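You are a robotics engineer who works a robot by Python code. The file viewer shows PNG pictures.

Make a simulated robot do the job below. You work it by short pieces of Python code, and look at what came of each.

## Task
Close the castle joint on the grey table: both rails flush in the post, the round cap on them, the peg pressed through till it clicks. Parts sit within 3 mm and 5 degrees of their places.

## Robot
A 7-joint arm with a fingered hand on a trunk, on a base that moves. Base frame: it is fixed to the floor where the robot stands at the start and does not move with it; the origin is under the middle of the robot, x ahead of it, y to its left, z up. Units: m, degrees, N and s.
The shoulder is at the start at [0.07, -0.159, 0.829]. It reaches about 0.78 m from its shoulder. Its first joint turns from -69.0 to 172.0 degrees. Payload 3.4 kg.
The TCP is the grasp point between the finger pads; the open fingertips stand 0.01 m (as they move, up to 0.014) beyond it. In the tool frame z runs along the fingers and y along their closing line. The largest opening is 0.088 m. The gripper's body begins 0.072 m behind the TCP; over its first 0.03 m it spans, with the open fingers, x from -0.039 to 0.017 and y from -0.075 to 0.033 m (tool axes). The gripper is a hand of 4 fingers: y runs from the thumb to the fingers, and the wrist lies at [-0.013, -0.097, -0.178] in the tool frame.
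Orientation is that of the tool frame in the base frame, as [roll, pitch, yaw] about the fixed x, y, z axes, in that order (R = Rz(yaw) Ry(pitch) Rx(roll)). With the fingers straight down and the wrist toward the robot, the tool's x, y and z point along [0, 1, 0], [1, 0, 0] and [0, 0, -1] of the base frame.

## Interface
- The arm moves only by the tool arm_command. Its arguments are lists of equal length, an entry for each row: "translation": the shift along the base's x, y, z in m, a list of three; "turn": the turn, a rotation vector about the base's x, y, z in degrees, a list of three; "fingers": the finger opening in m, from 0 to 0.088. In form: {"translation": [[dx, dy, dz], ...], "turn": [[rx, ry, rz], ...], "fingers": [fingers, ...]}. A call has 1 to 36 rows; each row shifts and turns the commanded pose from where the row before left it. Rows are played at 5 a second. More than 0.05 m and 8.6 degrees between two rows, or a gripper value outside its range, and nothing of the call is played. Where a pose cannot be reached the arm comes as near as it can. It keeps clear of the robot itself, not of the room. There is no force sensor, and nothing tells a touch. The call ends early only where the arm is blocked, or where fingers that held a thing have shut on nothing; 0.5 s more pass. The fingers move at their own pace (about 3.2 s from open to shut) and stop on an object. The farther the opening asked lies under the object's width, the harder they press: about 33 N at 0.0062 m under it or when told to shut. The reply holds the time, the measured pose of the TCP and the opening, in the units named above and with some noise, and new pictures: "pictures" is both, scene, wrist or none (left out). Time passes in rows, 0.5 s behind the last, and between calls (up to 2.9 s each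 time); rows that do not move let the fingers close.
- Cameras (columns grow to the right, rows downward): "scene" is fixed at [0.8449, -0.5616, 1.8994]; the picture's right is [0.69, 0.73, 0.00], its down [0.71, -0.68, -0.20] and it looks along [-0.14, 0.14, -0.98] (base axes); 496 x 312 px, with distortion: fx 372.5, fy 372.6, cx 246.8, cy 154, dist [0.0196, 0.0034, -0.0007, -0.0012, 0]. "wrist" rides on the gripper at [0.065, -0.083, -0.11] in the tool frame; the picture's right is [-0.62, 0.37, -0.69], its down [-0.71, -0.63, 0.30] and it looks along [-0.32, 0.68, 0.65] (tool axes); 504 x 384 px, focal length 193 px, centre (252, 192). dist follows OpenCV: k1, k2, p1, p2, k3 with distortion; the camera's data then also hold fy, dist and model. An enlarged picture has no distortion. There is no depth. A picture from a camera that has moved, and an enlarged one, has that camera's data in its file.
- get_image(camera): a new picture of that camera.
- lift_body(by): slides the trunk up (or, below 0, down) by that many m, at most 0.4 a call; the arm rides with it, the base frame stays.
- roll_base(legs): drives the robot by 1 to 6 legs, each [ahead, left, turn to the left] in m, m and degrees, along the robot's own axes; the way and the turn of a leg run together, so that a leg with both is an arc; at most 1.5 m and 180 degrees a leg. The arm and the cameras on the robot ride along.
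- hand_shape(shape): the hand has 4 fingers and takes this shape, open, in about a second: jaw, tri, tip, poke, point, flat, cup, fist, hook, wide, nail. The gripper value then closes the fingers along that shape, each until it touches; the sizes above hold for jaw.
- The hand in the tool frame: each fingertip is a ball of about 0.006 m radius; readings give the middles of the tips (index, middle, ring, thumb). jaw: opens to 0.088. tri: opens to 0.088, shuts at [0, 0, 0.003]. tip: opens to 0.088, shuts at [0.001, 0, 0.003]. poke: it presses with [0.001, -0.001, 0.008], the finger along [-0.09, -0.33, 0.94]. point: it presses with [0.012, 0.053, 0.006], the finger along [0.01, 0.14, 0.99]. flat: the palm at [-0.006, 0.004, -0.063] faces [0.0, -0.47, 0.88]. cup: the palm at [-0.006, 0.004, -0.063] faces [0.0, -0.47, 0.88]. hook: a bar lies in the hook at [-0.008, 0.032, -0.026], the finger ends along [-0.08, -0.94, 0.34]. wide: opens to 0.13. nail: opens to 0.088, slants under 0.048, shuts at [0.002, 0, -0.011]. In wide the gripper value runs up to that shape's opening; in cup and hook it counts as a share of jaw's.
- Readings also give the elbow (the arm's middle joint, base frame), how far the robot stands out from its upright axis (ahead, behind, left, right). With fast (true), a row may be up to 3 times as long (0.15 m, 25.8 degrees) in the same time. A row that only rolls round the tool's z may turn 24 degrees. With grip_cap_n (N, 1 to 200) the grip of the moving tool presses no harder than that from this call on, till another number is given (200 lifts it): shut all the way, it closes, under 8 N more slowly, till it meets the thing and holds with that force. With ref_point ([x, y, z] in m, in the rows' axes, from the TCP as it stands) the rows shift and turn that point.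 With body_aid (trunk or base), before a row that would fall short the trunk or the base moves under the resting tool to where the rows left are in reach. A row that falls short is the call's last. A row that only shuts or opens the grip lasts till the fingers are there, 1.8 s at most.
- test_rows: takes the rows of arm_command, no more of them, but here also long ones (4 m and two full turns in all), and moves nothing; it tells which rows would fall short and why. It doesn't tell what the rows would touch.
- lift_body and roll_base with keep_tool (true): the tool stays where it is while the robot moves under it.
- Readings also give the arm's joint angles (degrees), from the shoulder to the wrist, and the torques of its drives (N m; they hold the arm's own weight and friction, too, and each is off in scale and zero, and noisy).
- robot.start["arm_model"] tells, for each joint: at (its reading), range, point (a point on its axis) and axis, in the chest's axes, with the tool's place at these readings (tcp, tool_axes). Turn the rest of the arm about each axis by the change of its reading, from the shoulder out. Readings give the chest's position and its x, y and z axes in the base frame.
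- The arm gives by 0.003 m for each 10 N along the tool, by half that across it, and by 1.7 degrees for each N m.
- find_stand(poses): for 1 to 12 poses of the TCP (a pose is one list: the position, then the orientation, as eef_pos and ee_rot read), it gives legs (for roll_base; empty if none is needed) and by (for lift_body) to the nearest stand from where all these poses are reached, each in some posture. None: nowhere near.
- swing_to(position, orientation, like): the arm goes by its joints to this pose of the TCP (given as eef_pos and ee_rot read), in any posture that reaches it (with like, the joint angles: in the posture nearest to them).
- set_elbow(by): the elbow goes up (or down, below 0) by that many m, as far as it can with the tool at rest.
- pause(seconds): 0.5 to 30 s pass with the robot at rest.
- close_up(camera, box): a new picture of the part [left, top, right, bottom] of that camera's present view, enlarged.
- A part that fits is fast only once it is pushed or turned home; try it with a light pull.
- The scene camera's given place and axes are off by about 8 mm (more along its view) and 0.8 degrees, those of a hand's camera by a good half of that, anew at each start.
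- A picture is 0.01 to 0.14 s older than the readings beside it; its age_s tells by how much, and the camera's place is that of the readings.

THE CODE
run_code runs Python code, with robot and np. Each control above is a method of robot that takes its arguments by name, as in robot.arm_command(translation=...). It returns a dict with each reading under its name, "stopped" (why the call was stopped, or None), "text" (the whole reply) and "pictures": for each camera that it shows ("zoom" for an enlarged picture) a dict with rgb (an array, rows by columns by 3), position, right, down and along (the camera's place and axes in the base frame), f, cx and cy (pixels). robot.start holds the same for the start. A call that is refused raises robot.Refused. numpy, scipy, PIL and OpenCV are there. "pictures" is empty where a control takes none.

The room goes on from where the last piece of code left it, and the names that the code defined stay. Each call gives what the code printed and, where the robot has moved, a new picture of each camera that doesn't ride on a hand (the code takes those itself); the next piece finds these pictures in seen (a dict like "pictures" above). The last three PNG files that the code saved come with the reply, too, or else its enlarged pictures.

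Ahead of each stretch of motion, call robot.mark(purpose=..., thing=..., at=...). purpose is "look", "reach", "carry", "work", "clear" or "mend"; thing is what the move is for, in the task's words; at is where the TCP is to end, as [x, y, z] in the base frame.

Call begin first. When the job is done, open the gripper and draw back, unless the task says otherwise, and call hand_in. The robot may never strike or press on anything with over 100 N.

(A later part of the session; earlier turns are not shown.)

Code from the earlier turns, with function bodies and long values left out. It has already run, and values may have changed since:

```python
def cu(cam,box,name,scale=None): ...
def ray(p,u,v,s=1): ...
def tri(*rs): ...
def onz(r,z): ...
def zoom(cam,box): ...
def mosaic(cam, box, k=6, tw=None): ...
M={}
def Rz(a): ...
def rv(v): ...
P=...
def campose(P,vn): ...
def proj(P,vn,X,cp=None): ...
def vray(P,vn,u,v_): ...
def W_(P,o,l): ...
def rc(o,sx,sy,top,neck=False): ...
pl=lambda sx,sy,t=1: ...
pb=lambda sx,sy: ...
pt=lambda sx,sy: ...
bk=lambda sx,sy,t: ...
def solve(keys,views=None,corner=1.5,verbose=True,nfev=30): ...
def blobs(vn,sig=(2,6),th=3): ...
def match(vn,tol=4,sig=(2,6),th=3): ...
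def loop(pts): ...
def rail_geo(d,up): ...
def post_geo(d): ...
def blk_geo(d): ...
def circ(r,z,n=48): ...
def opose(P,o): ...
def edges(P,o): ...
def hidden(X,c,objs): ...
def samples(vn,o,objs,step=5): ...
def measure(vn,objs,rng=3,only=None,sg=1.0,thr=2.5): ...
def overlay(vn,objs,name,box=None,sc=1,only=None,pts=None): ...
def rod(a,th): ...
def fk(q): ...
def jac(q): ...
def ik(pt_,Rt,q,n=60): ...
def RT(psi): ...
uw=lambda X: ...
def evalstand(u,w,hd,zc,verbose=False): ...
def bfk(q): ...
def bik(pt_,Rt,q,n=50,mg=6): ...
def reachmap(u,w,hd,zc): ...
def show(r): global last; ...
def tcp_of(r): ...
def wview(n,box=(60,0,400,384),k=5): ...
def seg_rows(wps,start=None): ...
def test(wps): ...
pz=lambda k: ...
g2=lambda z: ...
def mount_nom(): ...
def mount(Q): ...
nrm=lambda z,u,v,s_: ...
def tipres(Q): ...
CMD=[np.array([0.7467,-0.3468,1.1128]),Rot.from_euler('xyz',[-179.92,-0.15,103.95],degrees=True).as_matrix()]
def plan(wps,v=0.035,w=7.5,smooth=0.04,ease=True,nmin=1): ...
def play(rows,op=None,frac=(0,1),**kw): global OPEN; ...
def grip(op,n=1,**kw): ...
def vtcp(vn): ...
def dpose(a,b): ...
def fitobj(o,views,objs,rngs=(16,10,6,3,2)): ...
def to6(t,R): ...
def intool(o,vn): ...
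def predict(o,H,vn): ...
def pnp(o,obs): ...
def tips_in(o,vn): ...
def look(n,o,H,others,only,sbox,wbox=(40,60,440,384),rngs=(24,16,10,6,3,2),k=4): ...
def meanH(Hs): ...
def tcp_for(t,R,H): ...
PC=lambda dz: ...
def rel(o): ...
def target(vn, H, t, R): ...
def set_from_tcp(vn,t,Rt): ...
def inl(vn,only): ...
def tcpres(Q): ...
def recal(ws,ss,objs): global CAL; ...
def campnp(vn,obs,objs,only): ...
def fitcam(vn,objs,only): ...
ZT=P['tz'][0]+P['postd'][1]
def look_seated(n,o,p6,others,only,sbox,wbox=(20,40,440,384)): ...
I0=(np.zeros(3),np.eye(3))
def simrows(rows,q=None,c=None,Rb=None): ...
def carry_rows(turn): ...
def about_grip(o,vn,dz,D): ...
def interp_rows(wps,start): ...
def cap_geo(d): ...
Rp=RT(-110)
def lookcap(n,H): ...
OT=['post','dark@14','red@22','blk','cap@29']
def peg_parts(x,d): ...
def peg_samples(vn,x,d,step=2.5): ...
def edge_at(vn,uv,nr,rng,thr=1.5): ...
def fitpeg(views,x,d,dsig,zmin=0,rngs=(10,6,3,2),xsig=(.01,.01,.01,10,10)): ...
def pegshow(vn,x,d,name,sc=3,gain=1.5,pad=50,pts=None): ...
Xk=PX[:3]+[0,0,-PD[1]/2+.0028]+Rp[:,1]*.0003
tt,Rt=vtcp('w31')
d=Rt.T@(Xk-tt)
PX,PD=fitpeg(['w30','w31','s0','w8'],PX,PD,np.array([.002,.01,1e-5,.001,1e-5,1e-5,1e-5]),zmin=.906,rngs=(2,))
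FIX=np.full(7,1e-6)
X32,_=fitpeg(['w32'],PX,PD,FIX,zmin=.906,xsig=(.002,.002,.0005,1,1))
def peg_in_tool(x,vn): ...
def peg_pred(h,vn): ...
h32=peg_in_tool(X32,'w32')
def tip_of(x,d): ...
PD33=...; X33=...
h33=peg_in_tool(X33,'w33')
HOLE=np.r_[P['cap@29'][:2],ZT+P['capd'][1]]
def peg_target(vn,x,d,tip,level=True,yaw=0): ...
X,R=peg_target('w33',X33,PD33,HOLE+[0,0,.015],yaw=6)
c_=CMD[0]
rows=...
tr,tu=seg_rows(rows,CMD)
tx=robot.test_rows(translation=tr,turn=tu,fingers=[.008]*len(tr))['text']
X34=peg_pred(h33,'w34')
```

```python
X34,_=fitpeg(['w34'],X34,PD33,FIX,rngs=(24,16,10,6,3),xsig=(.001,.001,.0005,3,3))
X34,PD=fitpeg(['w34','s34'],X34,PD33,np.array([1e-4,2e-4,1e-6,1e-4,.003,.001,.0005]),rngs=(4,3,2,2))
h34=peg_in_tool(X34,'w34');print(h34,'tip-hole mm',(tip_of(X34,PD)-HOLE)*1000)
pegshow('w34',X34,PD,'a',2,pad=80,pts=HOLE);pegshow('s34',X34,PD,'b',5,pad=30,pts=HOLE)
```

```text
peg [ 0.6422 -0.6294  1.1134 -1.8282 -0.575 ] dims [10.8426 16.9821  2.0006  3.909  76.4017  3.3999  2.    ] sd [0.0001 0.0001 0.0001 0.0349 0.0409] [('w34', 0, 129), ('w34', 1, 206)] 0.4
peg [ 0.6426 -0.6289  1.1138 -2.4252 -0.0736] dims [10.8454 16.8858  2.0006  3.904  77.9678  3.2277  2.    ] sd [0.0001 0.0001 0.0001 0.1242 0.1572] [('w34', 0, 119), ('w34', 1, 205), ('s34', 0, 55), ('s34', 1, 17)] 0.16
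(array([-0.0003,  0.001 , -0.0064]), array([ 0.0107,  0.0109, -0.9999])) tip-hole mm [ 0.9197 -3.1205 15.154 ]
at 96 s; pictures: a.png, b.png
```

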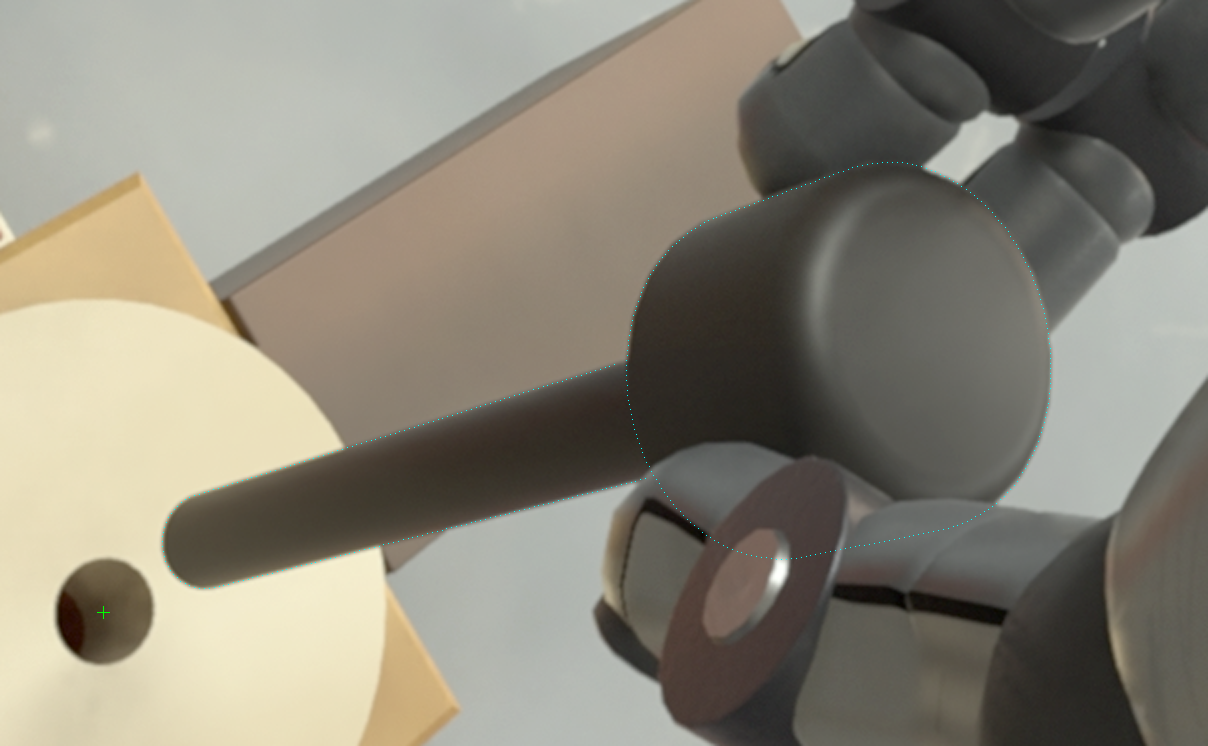

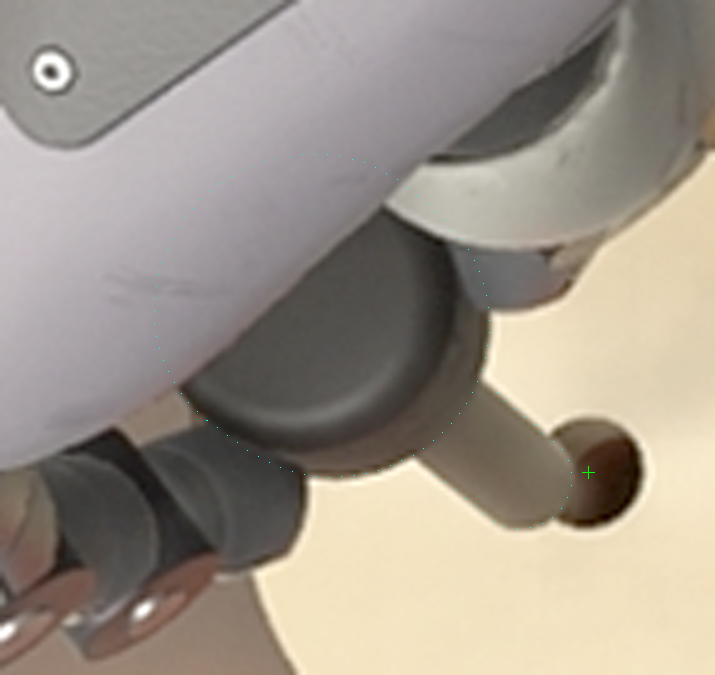

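```python
def lookpeg(n,h,rngs=(24,16,10,6,3),zsig=.001):
    wn,sn='w%d'%n,'s%d'%n
    wview(wn,(60,100,380,340),k=6);M[sn]=mosaic('scene',[122,164,205,216]);fitcam(wn,OT,OT[:3]);x=peg_pred(h,wn)
    x,_=fitpeg([wn],x,PD,FIX,zmin=HOLE[2]+.0005,rngs=rngs,xsig=(.001,.001,zsig,3,3));x,_=fitpeg([wn,sn],x,PD,FIX,zmin=HOLE[2]+.0005,rngs=(3,2))
    fitobj('cap@29',[wn,sn],OT,(8,4,2));rel('cap@29');HOLE[:2]=P['cap@29'][:2]
    hn=peg_in_tool(x,wn);print(hn,'tip-hole mm',((tip_of(x,PD)-HOLE)*1000).round(2),'gap under head',round((x[2]-PD[1]-HOLE[2])*1000,2))
    pegshow(wn,x,PD,'a',1.5,pad=130,pts=HOLE);pegshow(sn,x,PD,'b',3,pad=70,pts=HOLE);return x,hn
play(plan([peg_target('w34',X34,PD,HOLE+[0,0,.0028])],v=0.006));print(last['fingertips'])
X35,h35=lookpeg(35,h34)
```

```text
{'stopped': None, 'time_s': 97.9, 'eef_pos': [0.6435, -0.6296, 1.0959], 'ee_rot': [179.2, -0.6, -13.9], 'opening': 0.0161, 'joint angles': [169.5, 2.4, -80.6, 121.9, 144.1, 36.8, -97.1], 'joint torques': [0.54, -5.15, -0.83, -4.41, -0.2, -0.01, 0.12], 'robot x, y, heading': [0.2933, -0.2158, 31.2], 'chest position': [0.2945, -0.2153, 1.1479]}
4 rows; err mm [ 0.1 -1.9  0.4] deg [-0.27 -0.12  0.12]
[[0.0067, 0.0143, 0.0035], [-0.0075, 0.0136, 0.0034], [-0.0214, -0.003, -0.055], [0.0003, -0.0141, 0.0021]]
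w35 cam in tool [ 0.0646 -0.0828 -0.1101] [-0.6205  0.3681 -0.6925] [-0.3246  0.6833  0.654 ]
w35 152 110 13 [0.0789 1.1394]
w35 [1459, 1459, 1459, 1459, 1437, 861, 741, 460, 388] vis-read [-1.9  0.5  0. ] [ 0.04 -0.   -0.02] vis-cmd [-1.9 -1.4  0.4] [-0.22 -0.12  0.1 ]
peg [ 0.6411 -0.6295  1.1029  1.5227 -1.7609] dims [10.8455 16.8858  2.0006  3.9038 77.9678  3.2277  2.    ] sd [0.0001 0.0001 0.0001 0.0638 0.0973] [('w35', 0, 144), ('w35', 1, 190)] 0.79
peg [ 0.6411 -0.6296  1.103   1.5545 -1.8039] dims [10.8455 16.8858  2.0006  3.9039 77.9678  3.2277  2.    ] sd [0.0001 0.0001 0.0001 0.0524 0.067 ] [('w35', 0, 113), ('w35', 1, 159), ('s35', 0, 48), ('s35', 1, 4)] 0.58
cap@29 [  0.6417  -0.6299   0.9902 -70.7988   0.1201  -0.0357] +- [0.0001 0.0001 0.0002 1.0498 0.1632 0.1874]
{'spkw35': (26, 0.87), 'w35post': (603, 0.25), 'w35dark@14': (351, 0.25), 'w35red@22': (698, 0.2), 'w35cap@29': (242, 0.16), 's35cap@29': (97, 0.31)}
cap@29 rel post mm [ 0.29 -0.09  0.01] yaw -37.98 tilt [ 0.12 -0.04]
(array([-0.0003,  0.0007, -0.007 ]), array([-0.0137,  0.0471, -0.9988])) tip-hole mm [2.32 2.87 4.3 ] gap under head 82.18
at 98 s; pictures: scene, a.png, b.png
```

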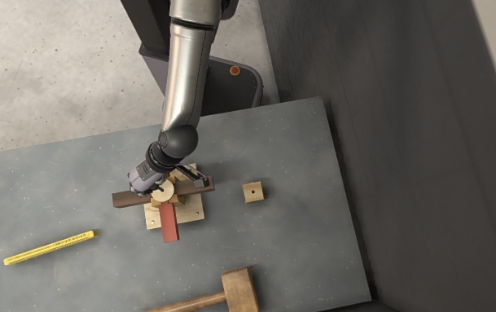

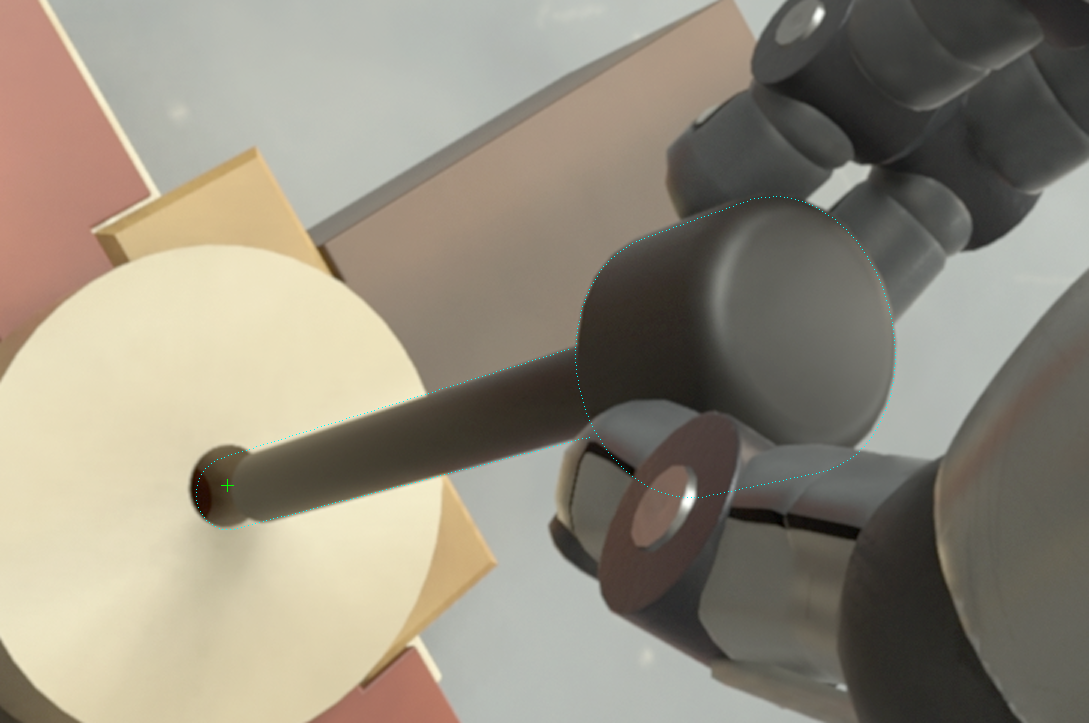

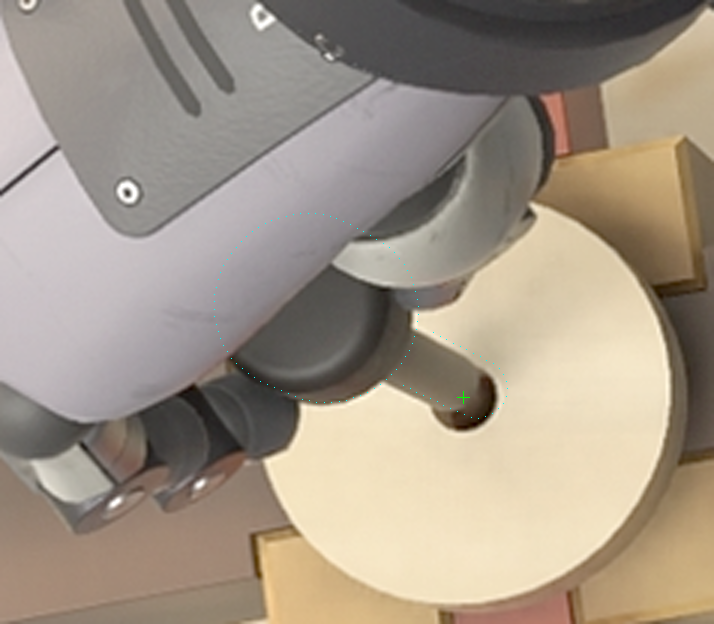

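```python
x=X35.copy();x[2]-=.0006;x[3:]=[.3,.4]
X35,_=fitpeg(['w35','s35'],x,PD,FIX,zmin=HOLE[2]+.0005,rngs=(7,4,3,2),xsig=(.001,.001,.001,3,3))
h35=peg_in_tool(X35,'w35');print(h35,'tip-hole mm',(tip_of(X35,PD)-HOLE)*1000)
pegshow('w35',X35,PD,'a',2.5,pad=50,pts=HOLE);pegshow('s35',X35,PD,'b',5,pad=30,pts=HOLE)
```

```text
peg [ 0.6411 -0.6299  1.1024  0.2655  0.4544] dims [10.8454 16.8858  2.0006  3.9039 77.9678  3.2277  2.    ] sd [0.0001 0.0001 0.0001 0.05   0.0679] [('w35', 0, 122), ('w35', 1, 183), ('s35', 0, 53), ('s35', 1, 16)] 0.25
(array([-0.0002,  0.001 , -0.0065]), array([ 0.0191,  0.0158, -0.9997])) tip-hole mm [-1.3798  0.4302  3.676 ]
at 98 s; pictures: a.png, b.png
```

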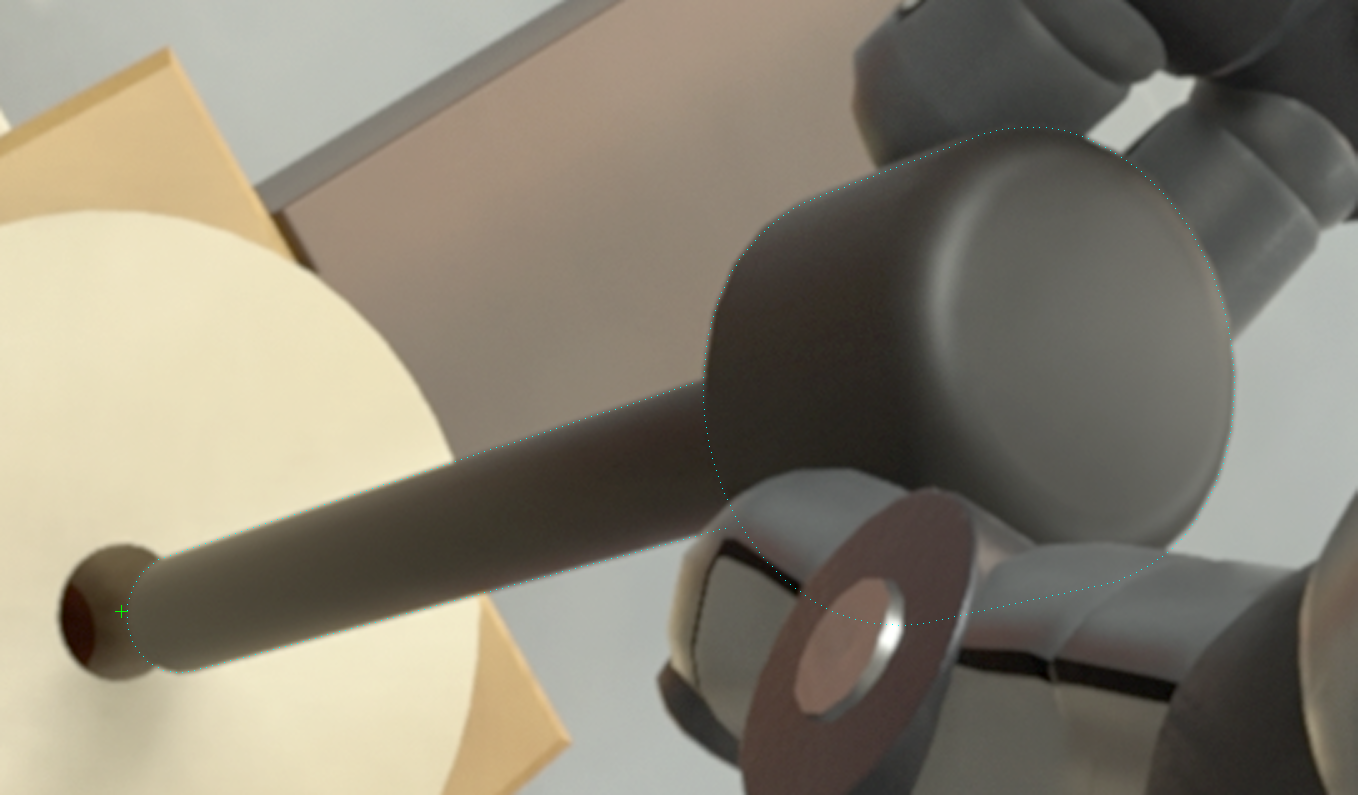

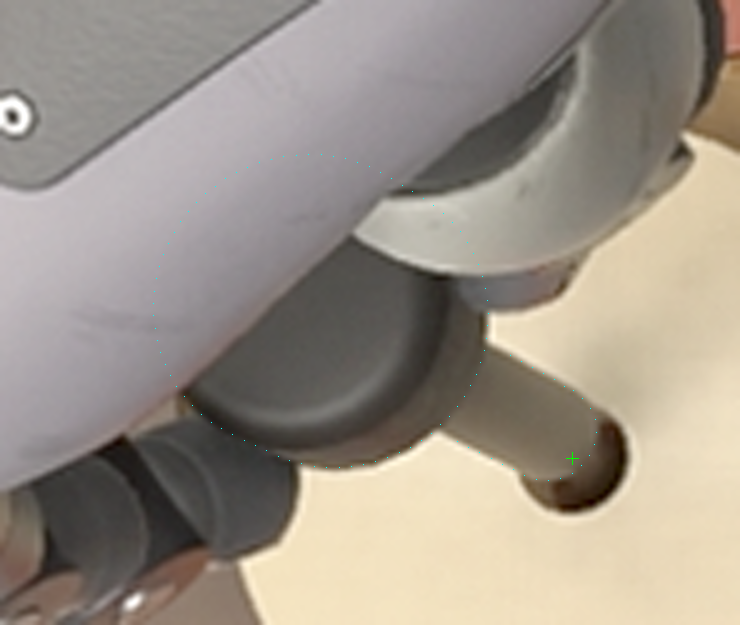

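```python
play([peg_target('w35',X35,PD,HOLE+[0,0,z]) for z in(.002,0,-.002,-.005,-.009)]);print(last['fingertips'])
X36,h36=lookpeg(36,h35,rngs=(10,6,3))
```

```text
{'stopped': None, 'time_s': 99.3, 'eef_pos': [0.6452, -0.6293, 1.0864], 'ee_rot': [179.3, -1.3, -14.0], 'opening': 0.0174, 'joint angles': [168.5, 3.7, -80.4, 122.8, 143.6, 34.3, -95.0], 'joint torques': [1.21, -4.0, -0.5, -2.52, -0.06, 0.07, 0.07], 'robot x, y, heading': [0.2933, -0.2159, 31.2], 'chest position': [0.2945, -0.2151, 1.148]}
5 rows; err mm [ 1.1 -1.6  3.5] deg [-0.07 -0.37  0.02]
[[0.0065, 0.0126, 0.0029], [-0.0075, 0.0149, 0.0031], [-0.0214, -0.003, -0.055], [0.0008, -0.0143, 0.002]]
w36 cam in tool [ 0.0643 -0.0835 -0.1087] [-0.6197  0.3696 -0.6925] [-0.3238  0.6833  0.6545]
w36 152 103 13 [-0.3974  1.4959]
w36 [1507, 1506, 1506, 1506, 1506, 1506, 785, 781, 274] vis-read [-0.9  0.2 -1.9] [ 0.14 -0.05  0.05] vis-cmd [ 0.2 -1.4  1.6] [ 0.06 -0.41  0.07]
peg [ 0.6431 -0.6298  1.0901 -0.5875  1.1559] dims [10.8454 16.8858  2.0006  3.904  77.9678  3.2277  2.    ] sd [0.0005 0.0004 0.0004 1.4201 1.9592] [('w36', 0, 20), ('w36', 1, 8)] 0.87
peg [ 0.6428 -0.6302  1.0902  1.6363 -2.1133] dims [10.8454 16.8858  2.0006  3.904  77.9678  3.2277  2.    ] sd [0.0002 0.0002 0.0002 0.8927 1.2816] [('w36', 0, 14), ('w36', 1, 5), ('s36', 0, 29), ('s36', 1, 1)] 0.57
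cap@29 [  0.6417  -0.6299   0.99   -74.4884   0.145    0.018 ] +- [0.0001 0.0001 0.0002 1.1279 0.1613 0.1751]
{'spkw36': (26, 1.27), 'w36post': (648, 0.29), 'w36dark@14': (363, 0.27), 'w36red@22': (708, 0.22), 'w36cap@29': (237, 0.16), 's36cap@29': (83, 0.33)}
cap@29 rel post mm [ 0.28 -0.05 -0.12] yaw -41.67 tilt [0.15 0.02]
(array([-0.001 ,  0.0015, -0.0058]), array([-0.006 ,  0.0463, -0.9989])) tip-hole mm [ 4.61  2.33 -8.41] gap under head 69.46
at 99 s; pictures: scene, a.png, b.png
```

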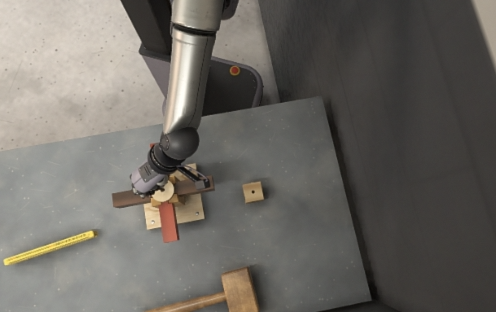

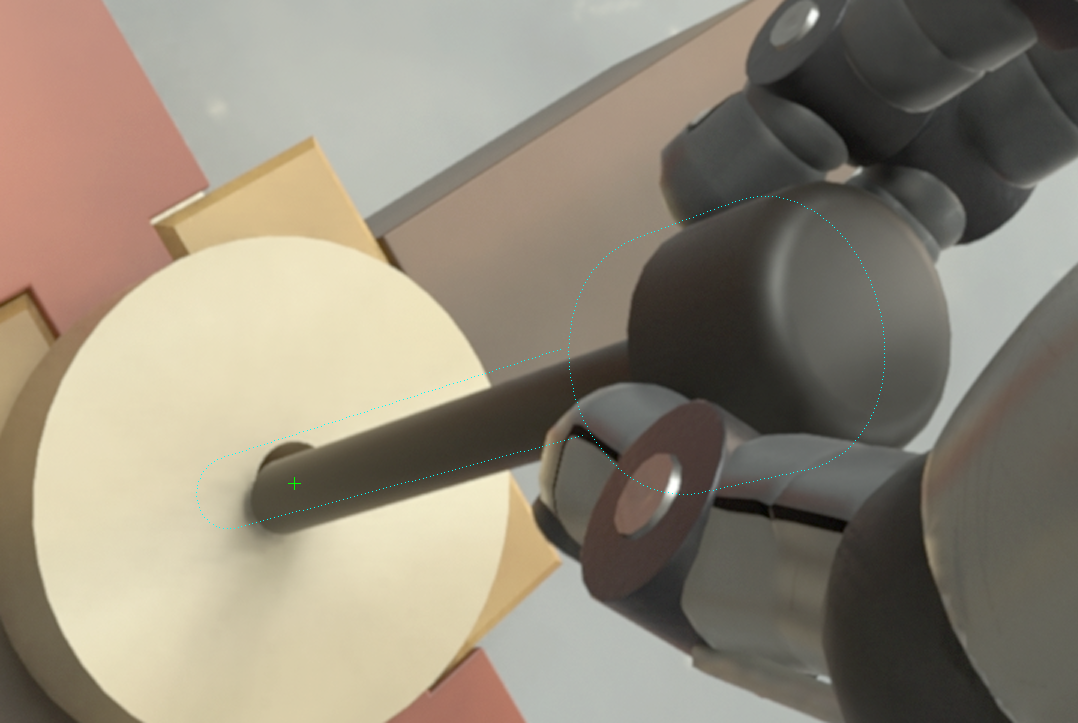

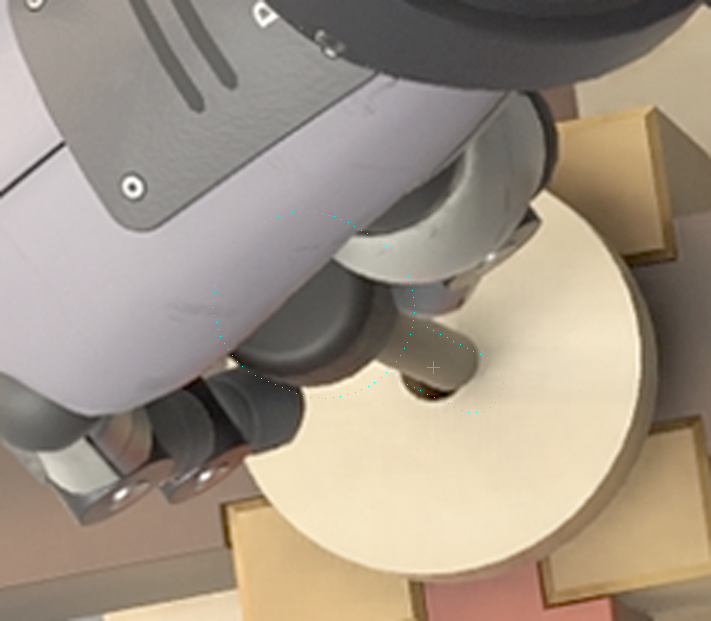

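```python
x=np.array([.6428,-.630,1.0986,1.8,0.2])
X36,_=fitpeg(['w36','s36'],x,PD,FIX,zmin=0,rngs=(8,5,3,2),xsig=(.002,.002,.001,3,3))
h36=peg_in_tool(X36,'w36');print(h36,'tip-hole mm',(tip_of(X36,PD)-HOLE)*1000)
tt,Rt=vtcp('w36');print('tips in peg frame',(np.array(last['fingertips'])@Rt.T+tt-X36[:3])@rv([X36[3],X36[4],0])@Rz(-14))
pegshow('w36',X36,PD,'a',2.5,pad=60,pts=HOLE);pegshow('s36',X36,PD,'b',5,pad=30,pts=HOLE)
```

```text
peg [ 0.6423 -0.6305  1.097   1.9546 -0.2482] dims [10.8454 16.8858  2.0006  3.9038 77.9678  3.2277  2.    ] sd [0.0001 0.0001 0.0001 0.0272 0.0363] [('w36', 0, 112), ('w36', 1, 195), ('s36', 0, 41), ('s36', 1, 19)] 0.47
(array([-0.0013,  0.002 , -0.0125]), array([ 0.0269,  0.0438, -0.9987])) tip-hole mm [ 0.9803  2.5656 -1.7236]
tips in peg frame [[ 0.0082 -0.0113 -0.0147]
 [-0.0058 -0.0136 -0.0152]
 [-0.0212  0.0068  0.0417]
 [ 0.0025  0.0156 -0.0151]]
at 99 s; pictures: a.png, b.png
```

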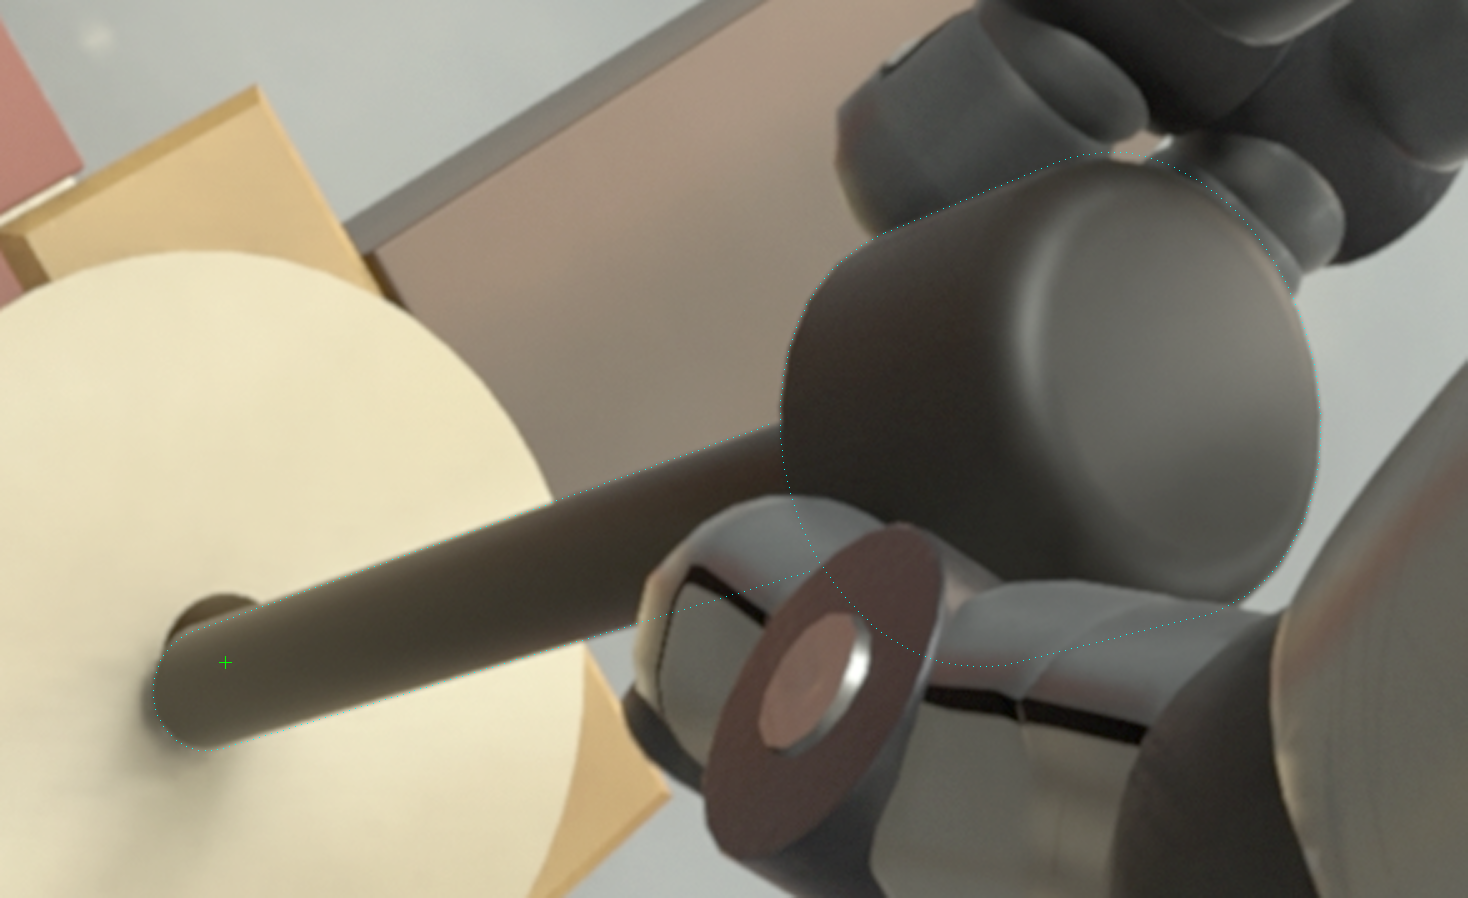

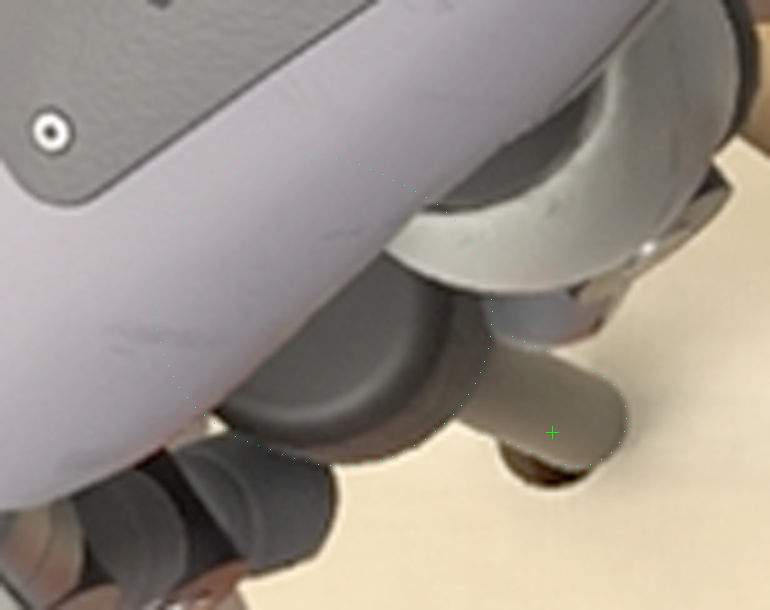

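```python
robot.mark(purpose='mend',thing='peg',at=(CMD[0]+[0,0,.003]).tolist())
a=peg_target('w36',X36,PD,HOLE+[0,0,.001],level=False)
play([(CMD[0]+[0,0,.0028],CMD[1]),((a[0]*.6+CMD[0]*.4)*[1,1,0]+[0,0,CMD[0][2]+.0036],CMD[1]),(a[0]*[1,1,0]+[0,0,CMD[0][2]+.0036],CMD[1])]);print(last['fingertips'])
X37,h37=lookpeg(37,h36,rngs=(7,4,3))
```

```text
{'stopped': None, 'time_s': 100.1, 'eef_pos': [0.6433, -0.6306, 1.0867], 'ee_rot': [179.4, -1.3, -14.0], 'opening': 0.0185, 'joint angles': [169.0, 3.4, -80.5, 122.8, 143.4, 34.8, -95.4], 'joint torques': [1.37, -4.67, -1.25, -4.16, -0.36, -0.11, 0.04], 'robot x, y, heading': [0.2933, -0.2159, 31.2], 'chest position': [0.2945, -0.2152, 1.1479]}
3 rows; err mm [ 0.2 -0.3  0.2] deg [ 0.02 -0.39  0.02]
[[0.008, 0.0122, 0.0015], [-0.0075, 0.0149, 0.0031], [-0.0214, -0.003, -0.055], [0.0003, -0.0124, 0.0026]]
w37 cam in tool [ 0.0651 -0.0832 -0.1112] [-0.6193  0.3693 -0.6928] [-0.3251  0.6826  0.6545]
w37 152 108 12 [-0.4304  1.4826]
w37 [1457, 1457, 1456, 1456, 875, 783, 759, 757, 219] vis-read [-0.6  1.2 -0.2] [0.14 0.01 0.05] vis-cmd [-0.4  0.9  0. ] [ 0.16 -0.39  0.07]
peg [ 0.6397 -0.6302  1.0982  1.1069 -1.8547] dims [10.8455 16.8858  2.0006  3.904  77.9678  3.2277  2.    ] sd [0.0001 0.0001 0.0001 0.053  0.1017] [('w37', 0, 108), ('w37', 1, 15)] 0.3
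peg [ 0.6397 -0.6301  1.0983  0.9344 -2.4983] dims [10.8454 16.8858  2.0006  3.904  77.9678  3.2277  2.    ] sd [0.0001 0.0001 0.0001 0.0651 0.1216] [('w37', 0, 115), ('w37', 1, 17), ('s37', 0, 39), ('s37', 1, 20)] 0.37
cap@29 [  0.6417  -0.6299   0.99   -64.4884   0.1744  -0.0373] +- [0.0001 0.0001 0.0002 1.203  0.1531 0.1854]
{'spkw37': (24, 1.25), 'w37post': (582, 0.29), 'w37dark@14': (364, 0.27), 'w37red@22': (706, 0.22), 'w37cap@29': (239, 0.15), 's37cap@29': (85, 0.36)}
cap@29 rel post mm [ 0.25 -0.06 -0.15] yaw -31.67 tilt [ 0.17 -0.04]
(array([-0.0025,  0.0015, -0.0119]), array([-0.0164,  0.0344, -0.9993])) tip-hole mm [ 2.14  1.36 -0.29] gap under head 77.57
at 100 s; pictures: scene, a.png, b.png
```

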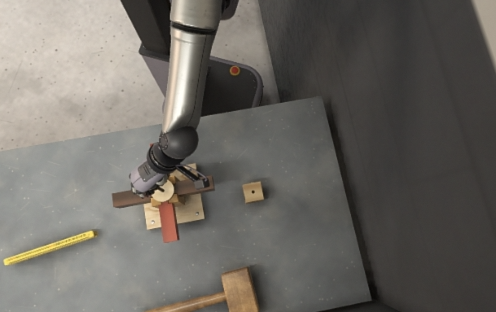

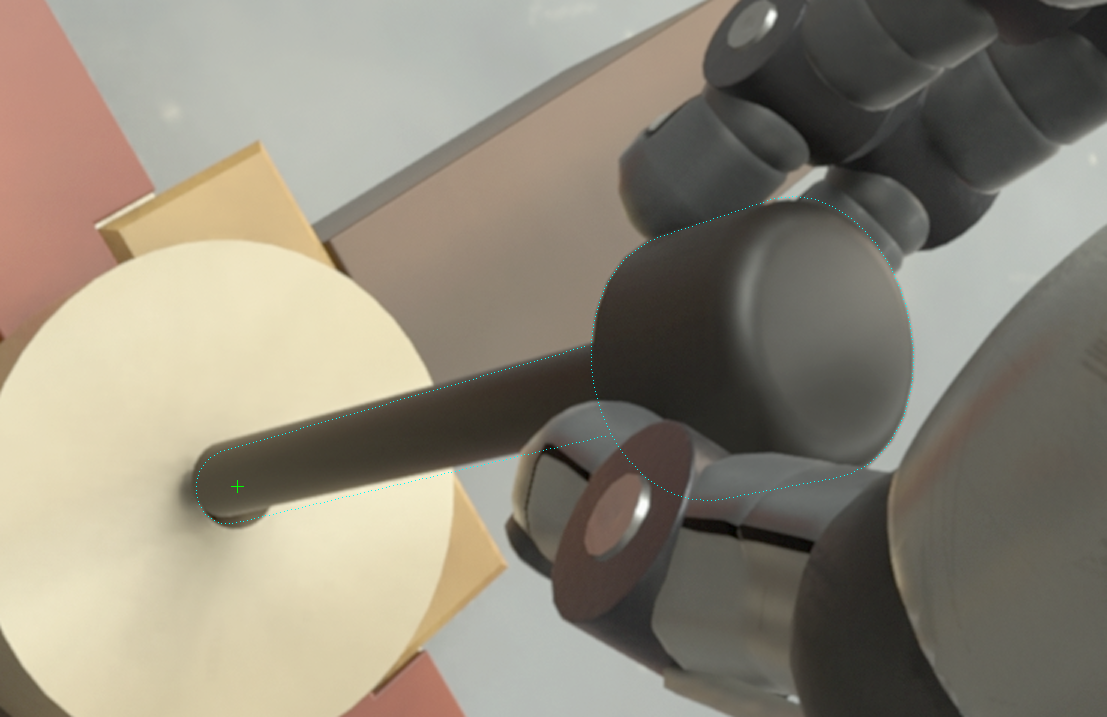

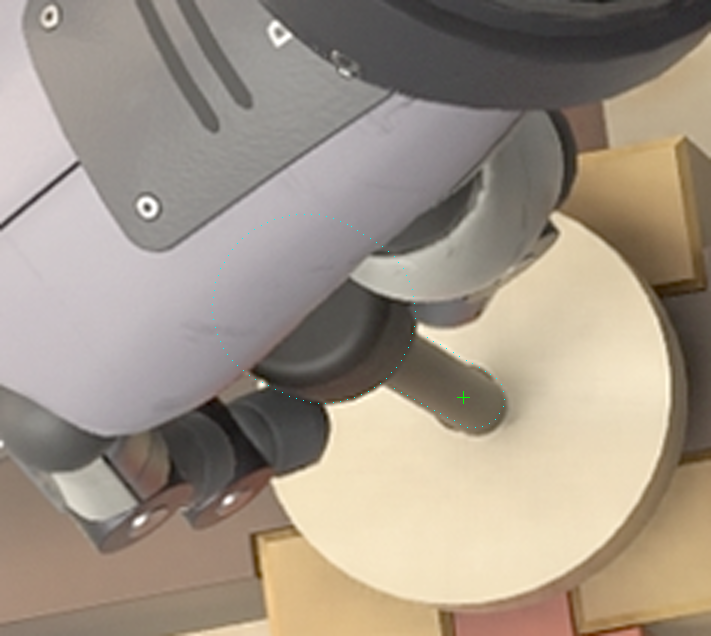

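```python
PDt=PD.copy();PDt[4:]=[.0765,.0012,.0027]
x,PDt=fitpeg(['w34','s34'],X34,PDt,np.array([1e-5,1e-5,1e-6,1e-5,.002,.0003,.001]),rngs=(3,2,2))
x,PDu=fitpeg(['w36','s36'],X36,PDt,np.array([1e-5,1e-5,1e-6,1e-5,.002,.0003,.001]),rngs=(4,3,2));print((tip_of(x,PDu)-HOLE)*1000)
PD=PDt
x=X37.copy();x[3]=.3;x[4]=-2.8
X37,_=fitpeg(['w37','s37'],x,PD,FIX,rngs=(8,5,3,2));h37=peg_in_tool(X37,'w37');print(h37,(tip_of(X37,PD)-HOLE)*1000)
tt,Rt=vtcp('w37');print('tips in peg frame',(np.array(last['fingertips'])@Rt.T+tt-X37[:3])@rv([X37[3],X37[4],0])@Rz(-14))
pegshow('w37',X37,PD,'a',2.5,pad=60,pts=HOLE);pegshow('s37',X37,PD,'b',5,pad=30,pts=HOLE)
```

```text
peg [ 0.6426 -0.6288  1.1138 -2.4417 -0.0533] dims [10.8443 16.8852  2.0006  3.9066 75.9905  1.2111  2.7   ] sd [0.0001 0.0001 0.0001 0.1171 0.1429] [('w34', 0, 118), ('w34', 1, 204), ('s34', 0, 56), ('s34', 1, 18)] 0.2
peg [ 0.6423 -0.6305  1.097   1.9254 -0.2886] dims [10.842  16.8837  2.0006  3.8927 75.9184  1.2089  2.7   ] sd [0.0001 0.0001 0.0001 0.1311 0.1512] [('w36', 0, 109), ('w36', 1, 195), ('s36', 0, 40), ('s36', 1, 20)] 0.45
[1.086  2.5581 0.3942]
peg [ 0.6397 -0.6299  1.0984  0.5425 -3.0998] dims [10.8442 16.8852  2.0007  3.9066 75.9905  1.2111  2.7   ] sd [0.0001 0.0001 0.0001 0.0314 0.0389] [('w37', 0, 120), ('w37', 1, 193), ('s37', 0, 42), ('s37', 1, 32)] 0.25
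(array([-0.0026,  0.0014, -0.0119]), array([-0.0282,  0.0303, -0.9991])) [2.9716 0.8256 1.772 ]
tips in peg frame [[ 0.0102 -0.0112 -0.0134]
 [-0.0053 -0.014  -0.0145]
 [-0.0176  0.0057  0.0434]
 [ 0.0025  0.0134 -0.015 ]]
at 100 s; pictures: a.png, b.png
```

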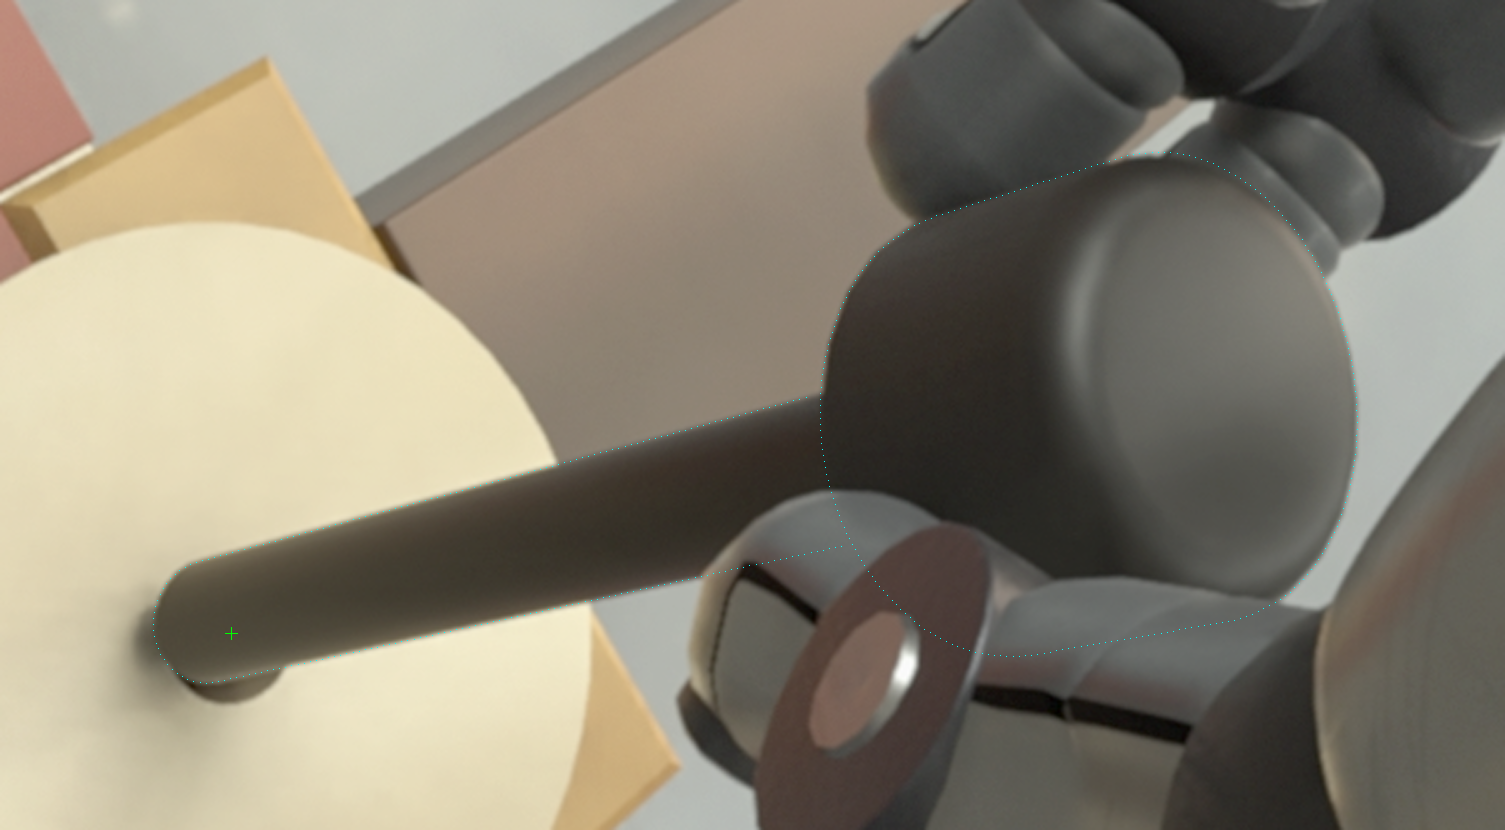

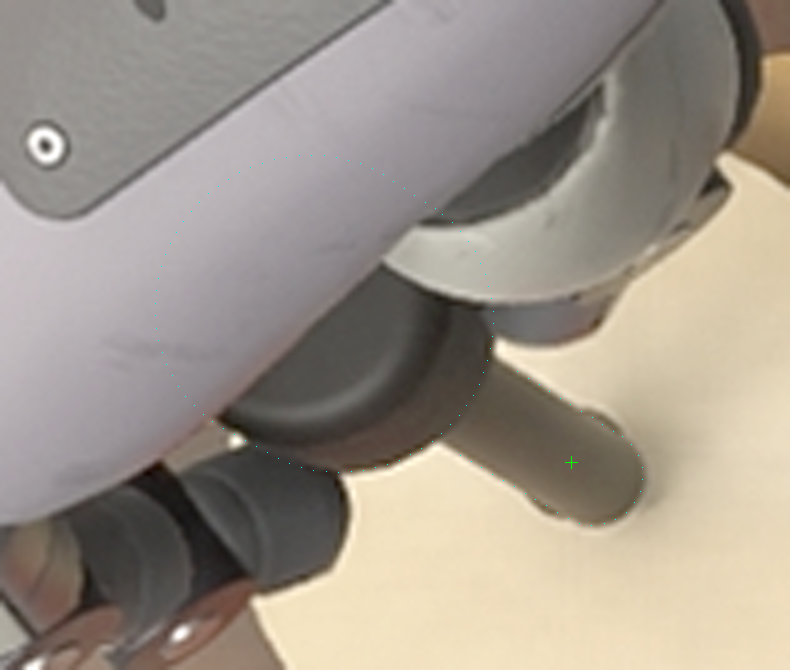

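```python
robot.mark(purpose='carry',thing='peg',at=PC(.03).tolist())
play([peg_target('w37',X37,PD,HOLE+[0,0,z],level=False) for z in(.001,-.0024)]);print(last['fingertips'])
def lookpeg(n,h,zsig=.002):
    wn,sn='w%d'%n,'s%d'%n
    wview(wn,(60,100,380,340),k=6);M[sn]=mosaic('scene',[122,164,205,216]);fitcam(wn,OT,OT[:3]);x=peg_pred(h,wn)
    x,_=fitpeg([wn,sn],x,PD,FIX,zmin=HOLE[2]+(.015 if x[2]>1.05 else .001),rngs=(24,16,10,6,3),xsig=(.002,.002,zsig,3,3));x,_=fitpeg([wn,sn],x,PD,FIX,zmin=HOLE[2]+.0005,rngs=(4,3,2))
    fitobj('cap@29',[wn,sn],OT,(8,4,2));rel('cap@29');HOLE[:2]=P['cap@29'][:2]
    hn=peg_in_tool(x,wn);print(hn,'tip-hole mm',((tip_of(x,PD)-HOLE)*1000).round(2),'gap under head',round((x[2]-PD[1]-HOLE[2])*1000,2))
    pegshow(wn,x,PD,'a',1.5,pad=130,pts=HOLE);pegshow(sn,x,PD,'b',3,pad=70,pts=HOLE);return x,hn
X38,h38=lookpeg(38,h37)
```

```text
{'stopped': None, 'time_s': 100.9, 'eef_pos': [0.6409, -0.6292, 1.0835], 'ee_rot': [179.5, -1.0, -13.8], 'opening': 0.0185, 'joint angles': [168.9, 3.7, -81.1, 123.6, 142.8, 33.5, -94.9], 'joint torques': [0.38, -4.76, -0.75, -4.19, -0.26, -0.11, 0.13], 'robot x, y, heading': [0.2933, -0.2158, 31.2], 'chest position': [0.2947, -0.2153, 1.1479]}
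2 rows; err mm [0.7 1.9 1.2] deg [ 0.19 -0.12  0.23]
[[0.008, 0.0122, 0.0015], [-0.0075, 0.0149, 0.0031], [-0.0214, -0.003, -0.055], [0.0003, -0.0124, 0.0026]]
w38 cam in tool [ 0.064  -0.0805 -0.1096] [-0.6229  0.367  -0.6909] [-0.3226  0.6841  0.6542]
w38 152 111 13 [-0.3914  1.4147]
w38 [1440, 1440, 1440, 1439, 1439, 1438, 944, 728, 615] vis-read [-1.5 -1.1 -1.8] [-0.05 -0.22 -0.12] vis-cmd [-0.8  0.8 -0.6] [ 0.14 -0.34  0.11]
peg [ 0.6363 -0.631   1.0935  0.5626 -2.9899] dims [10.8442 16.8852  2.0006  3.9065 75.9905  1.2111  2.7   ] sd [0.0001 0.0001 0.0001 0.1756 0.2229] [('w38', 0, 128), ('w38', 1, 125), ('s38', 0, 39), ('s38', 1, 12)] 0.26
peg [ 0.6363 -0.6309  1.0935  0.5018 -3.029 ] dims [10.8442 16.8852  2.0006  3.9065 75.9905  1.2111  2.7   ] sd [0.0001 0.0001 0.0001 0.1469 0.1879] [('w38', 0, 119), ('w38', 1, 172), ('s38', 0, 41), ('s38', 1, 20)] 0.26
cap@29 [  0.6417  -0.6299   0.9901 -69.0215   0.1121  -0.0304] +- [0.0001 0.0001 0.0002 1.0288 0.1514 0.172 ]
{'spkw38': (26, 1.13), 'w38post': (577, 0.29), 'w38dark@14': (352, 0.28), 'w38red@22': (721, 0.22), 'w38cap@29': (266, 0.16), 's38cap@29': (95, 0.33)}
cap@29 rel post mm [ 0.27 -0.07 -0.11] yaw -36.21 tilt [ 0.11 -0.03]
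(array([-0.0026,  0.0015, -0.0119]), array([-0.0278,  0.0298, -0.9992])) tip-hole mm [-0.55 -0.24 -3.1 ] gap under head 72.76
at 101 s; pictures: scene, a.png, b.png
```

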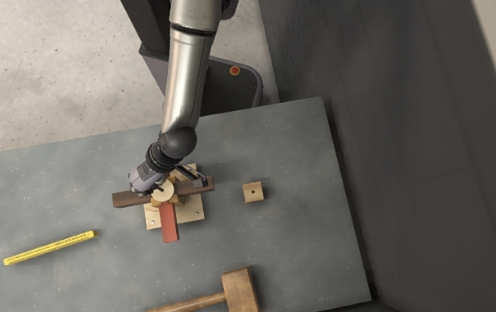

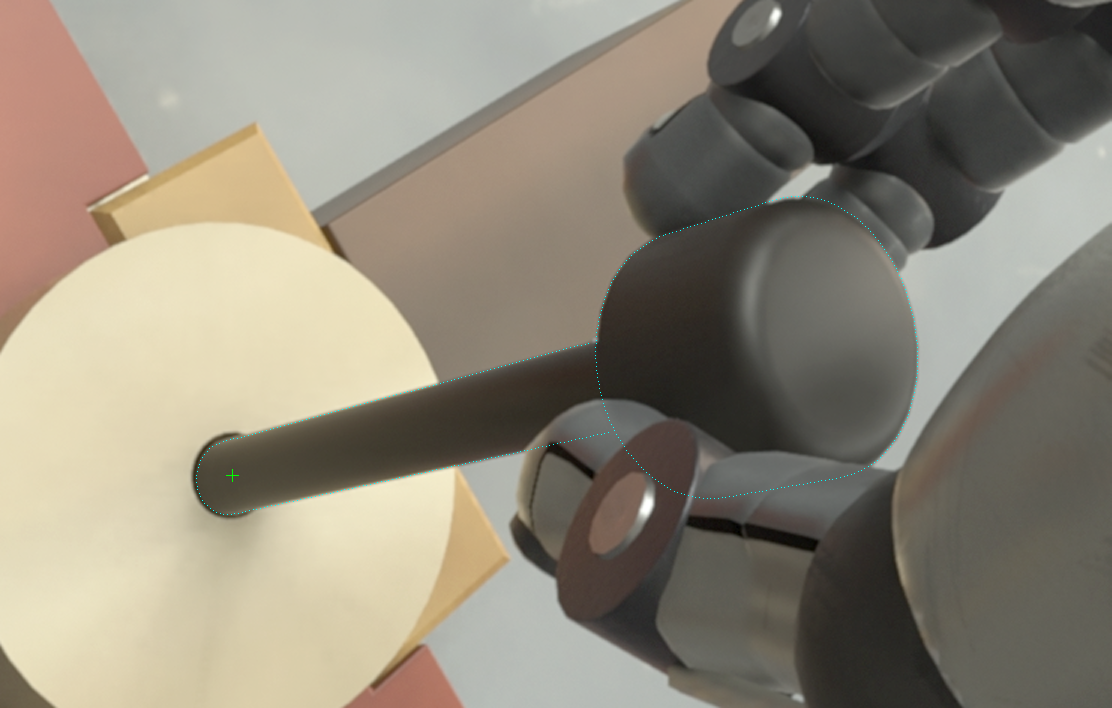

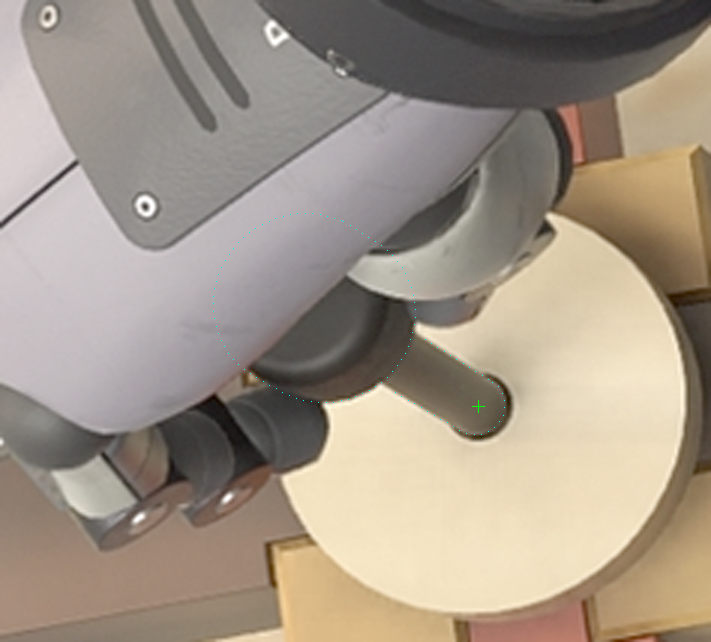

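```python
AX=np.r_[P['post'][:2],HOLE[2]]
play(plan([peg_target('w38',X38,PD,AX+[0,0,-.010]),peg_target('w38',X38,PD,AX+[0,0,-.0175])],v=.0035,w=1.2,smooth=0,ease=False));print(last['fingertips'])
X39,h39=lookpeg(39,h38)
```

```text
{'stopped': None, 'time_s': 102.4, 'eef_pos': [0.6436, -0.6299, 1.0678], 'ee_rot': [178.1, 1.4, -13.9], 'opening': 0.0185, 'joint angles': [165.3, 6.0, -79.3, 123.0, 142.1, 33.4, -92.6], 'joint torques': [0.94, -5.06, -1.06, -4.27, -0.28, -0.11, 0.16], 'robot x, y, heading': [0.2933, -0.2159, 31.2], 'chest position': [0.2947, -0.2152, 1.1479]}
5 rows; err mm [-1.2  0.4 -0.1] deg [-0.08 -0.49  0.13]
[[0.008, 0.0122, 0.0015], [-0.0075, 0.0149, 0.0031], [-0.0214, -0.003, -0.055], [0.0003, -0.0124, 0.0026]]
w39 cam in tool [ 0.0667 -0.0828 -0.11  ] [-0.6185  0.3691 -0.6936] [-0.3248  0.6839  0.6534]
w39 152 91 8 [-0.3602  1.2434]
w39 [1438, 1436, 1436, 1436, 1436, 777, 714, 345, 325] vis-read [ 0.2  0.5 -0.2] [ 0.12  0.08 -0.  ] vis-cmd [-1.   0.9 -0.3] [ 0.04 -0.41  0.13]
peg [ 0.6412 -0.63    1.0795  0.1698 -0.3932] dims [10.8442 16.8852  2.0006  3.9065 75.9905  1.2111  2.7   ] sd [0.0001 0.0001 0.0001 0.3353 0.4225] [('w39', 0, 133), ('w39', 1, 80), ('s39', 0, 29)] 0.23
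peg [ 0.6412 -0.63    1.0795  0.1026 -0.4042] dims [10.8442 16.8852  2.0006  3.9066 75.9905  1.2111  2.7   ] sd [0.0001 0.0001 0.0001 0.1406 0.1897] [('w39', 0, 128), ('w39', 1, 127), ('s39', 0, 30), ('s39', 1, 3)] 0.15
cap@29 [  0.6418  -0.6298   0.9902 -66.063    0.1514  -0.016 ] +- [0.0001 0.0001 0.0002 0.9465 0.1348 0.1533]
{'spkw39': (16, 1.21), 'w39post': (593, 0.36), 'w39dark@14': (349, 0.27), 'w39red@22': (711, 0.23), 'w39cap@29': (258, 0.18), 's39cap@29': (87, 0.36)}
cap@29 rel post mm [ 0.33 -0.08 -0.01] yaw -33.25 tilt [ 0.15 -0.02]
(array([-0.0027,  0.0016, -0.0118]), array([-0.0326,  0.0348, -0.9989])) tip-hole mm [  0.07  -0.01 -17.25] gap under head 58.73
at 102 s; pictures: scene, a.png, b.png
```

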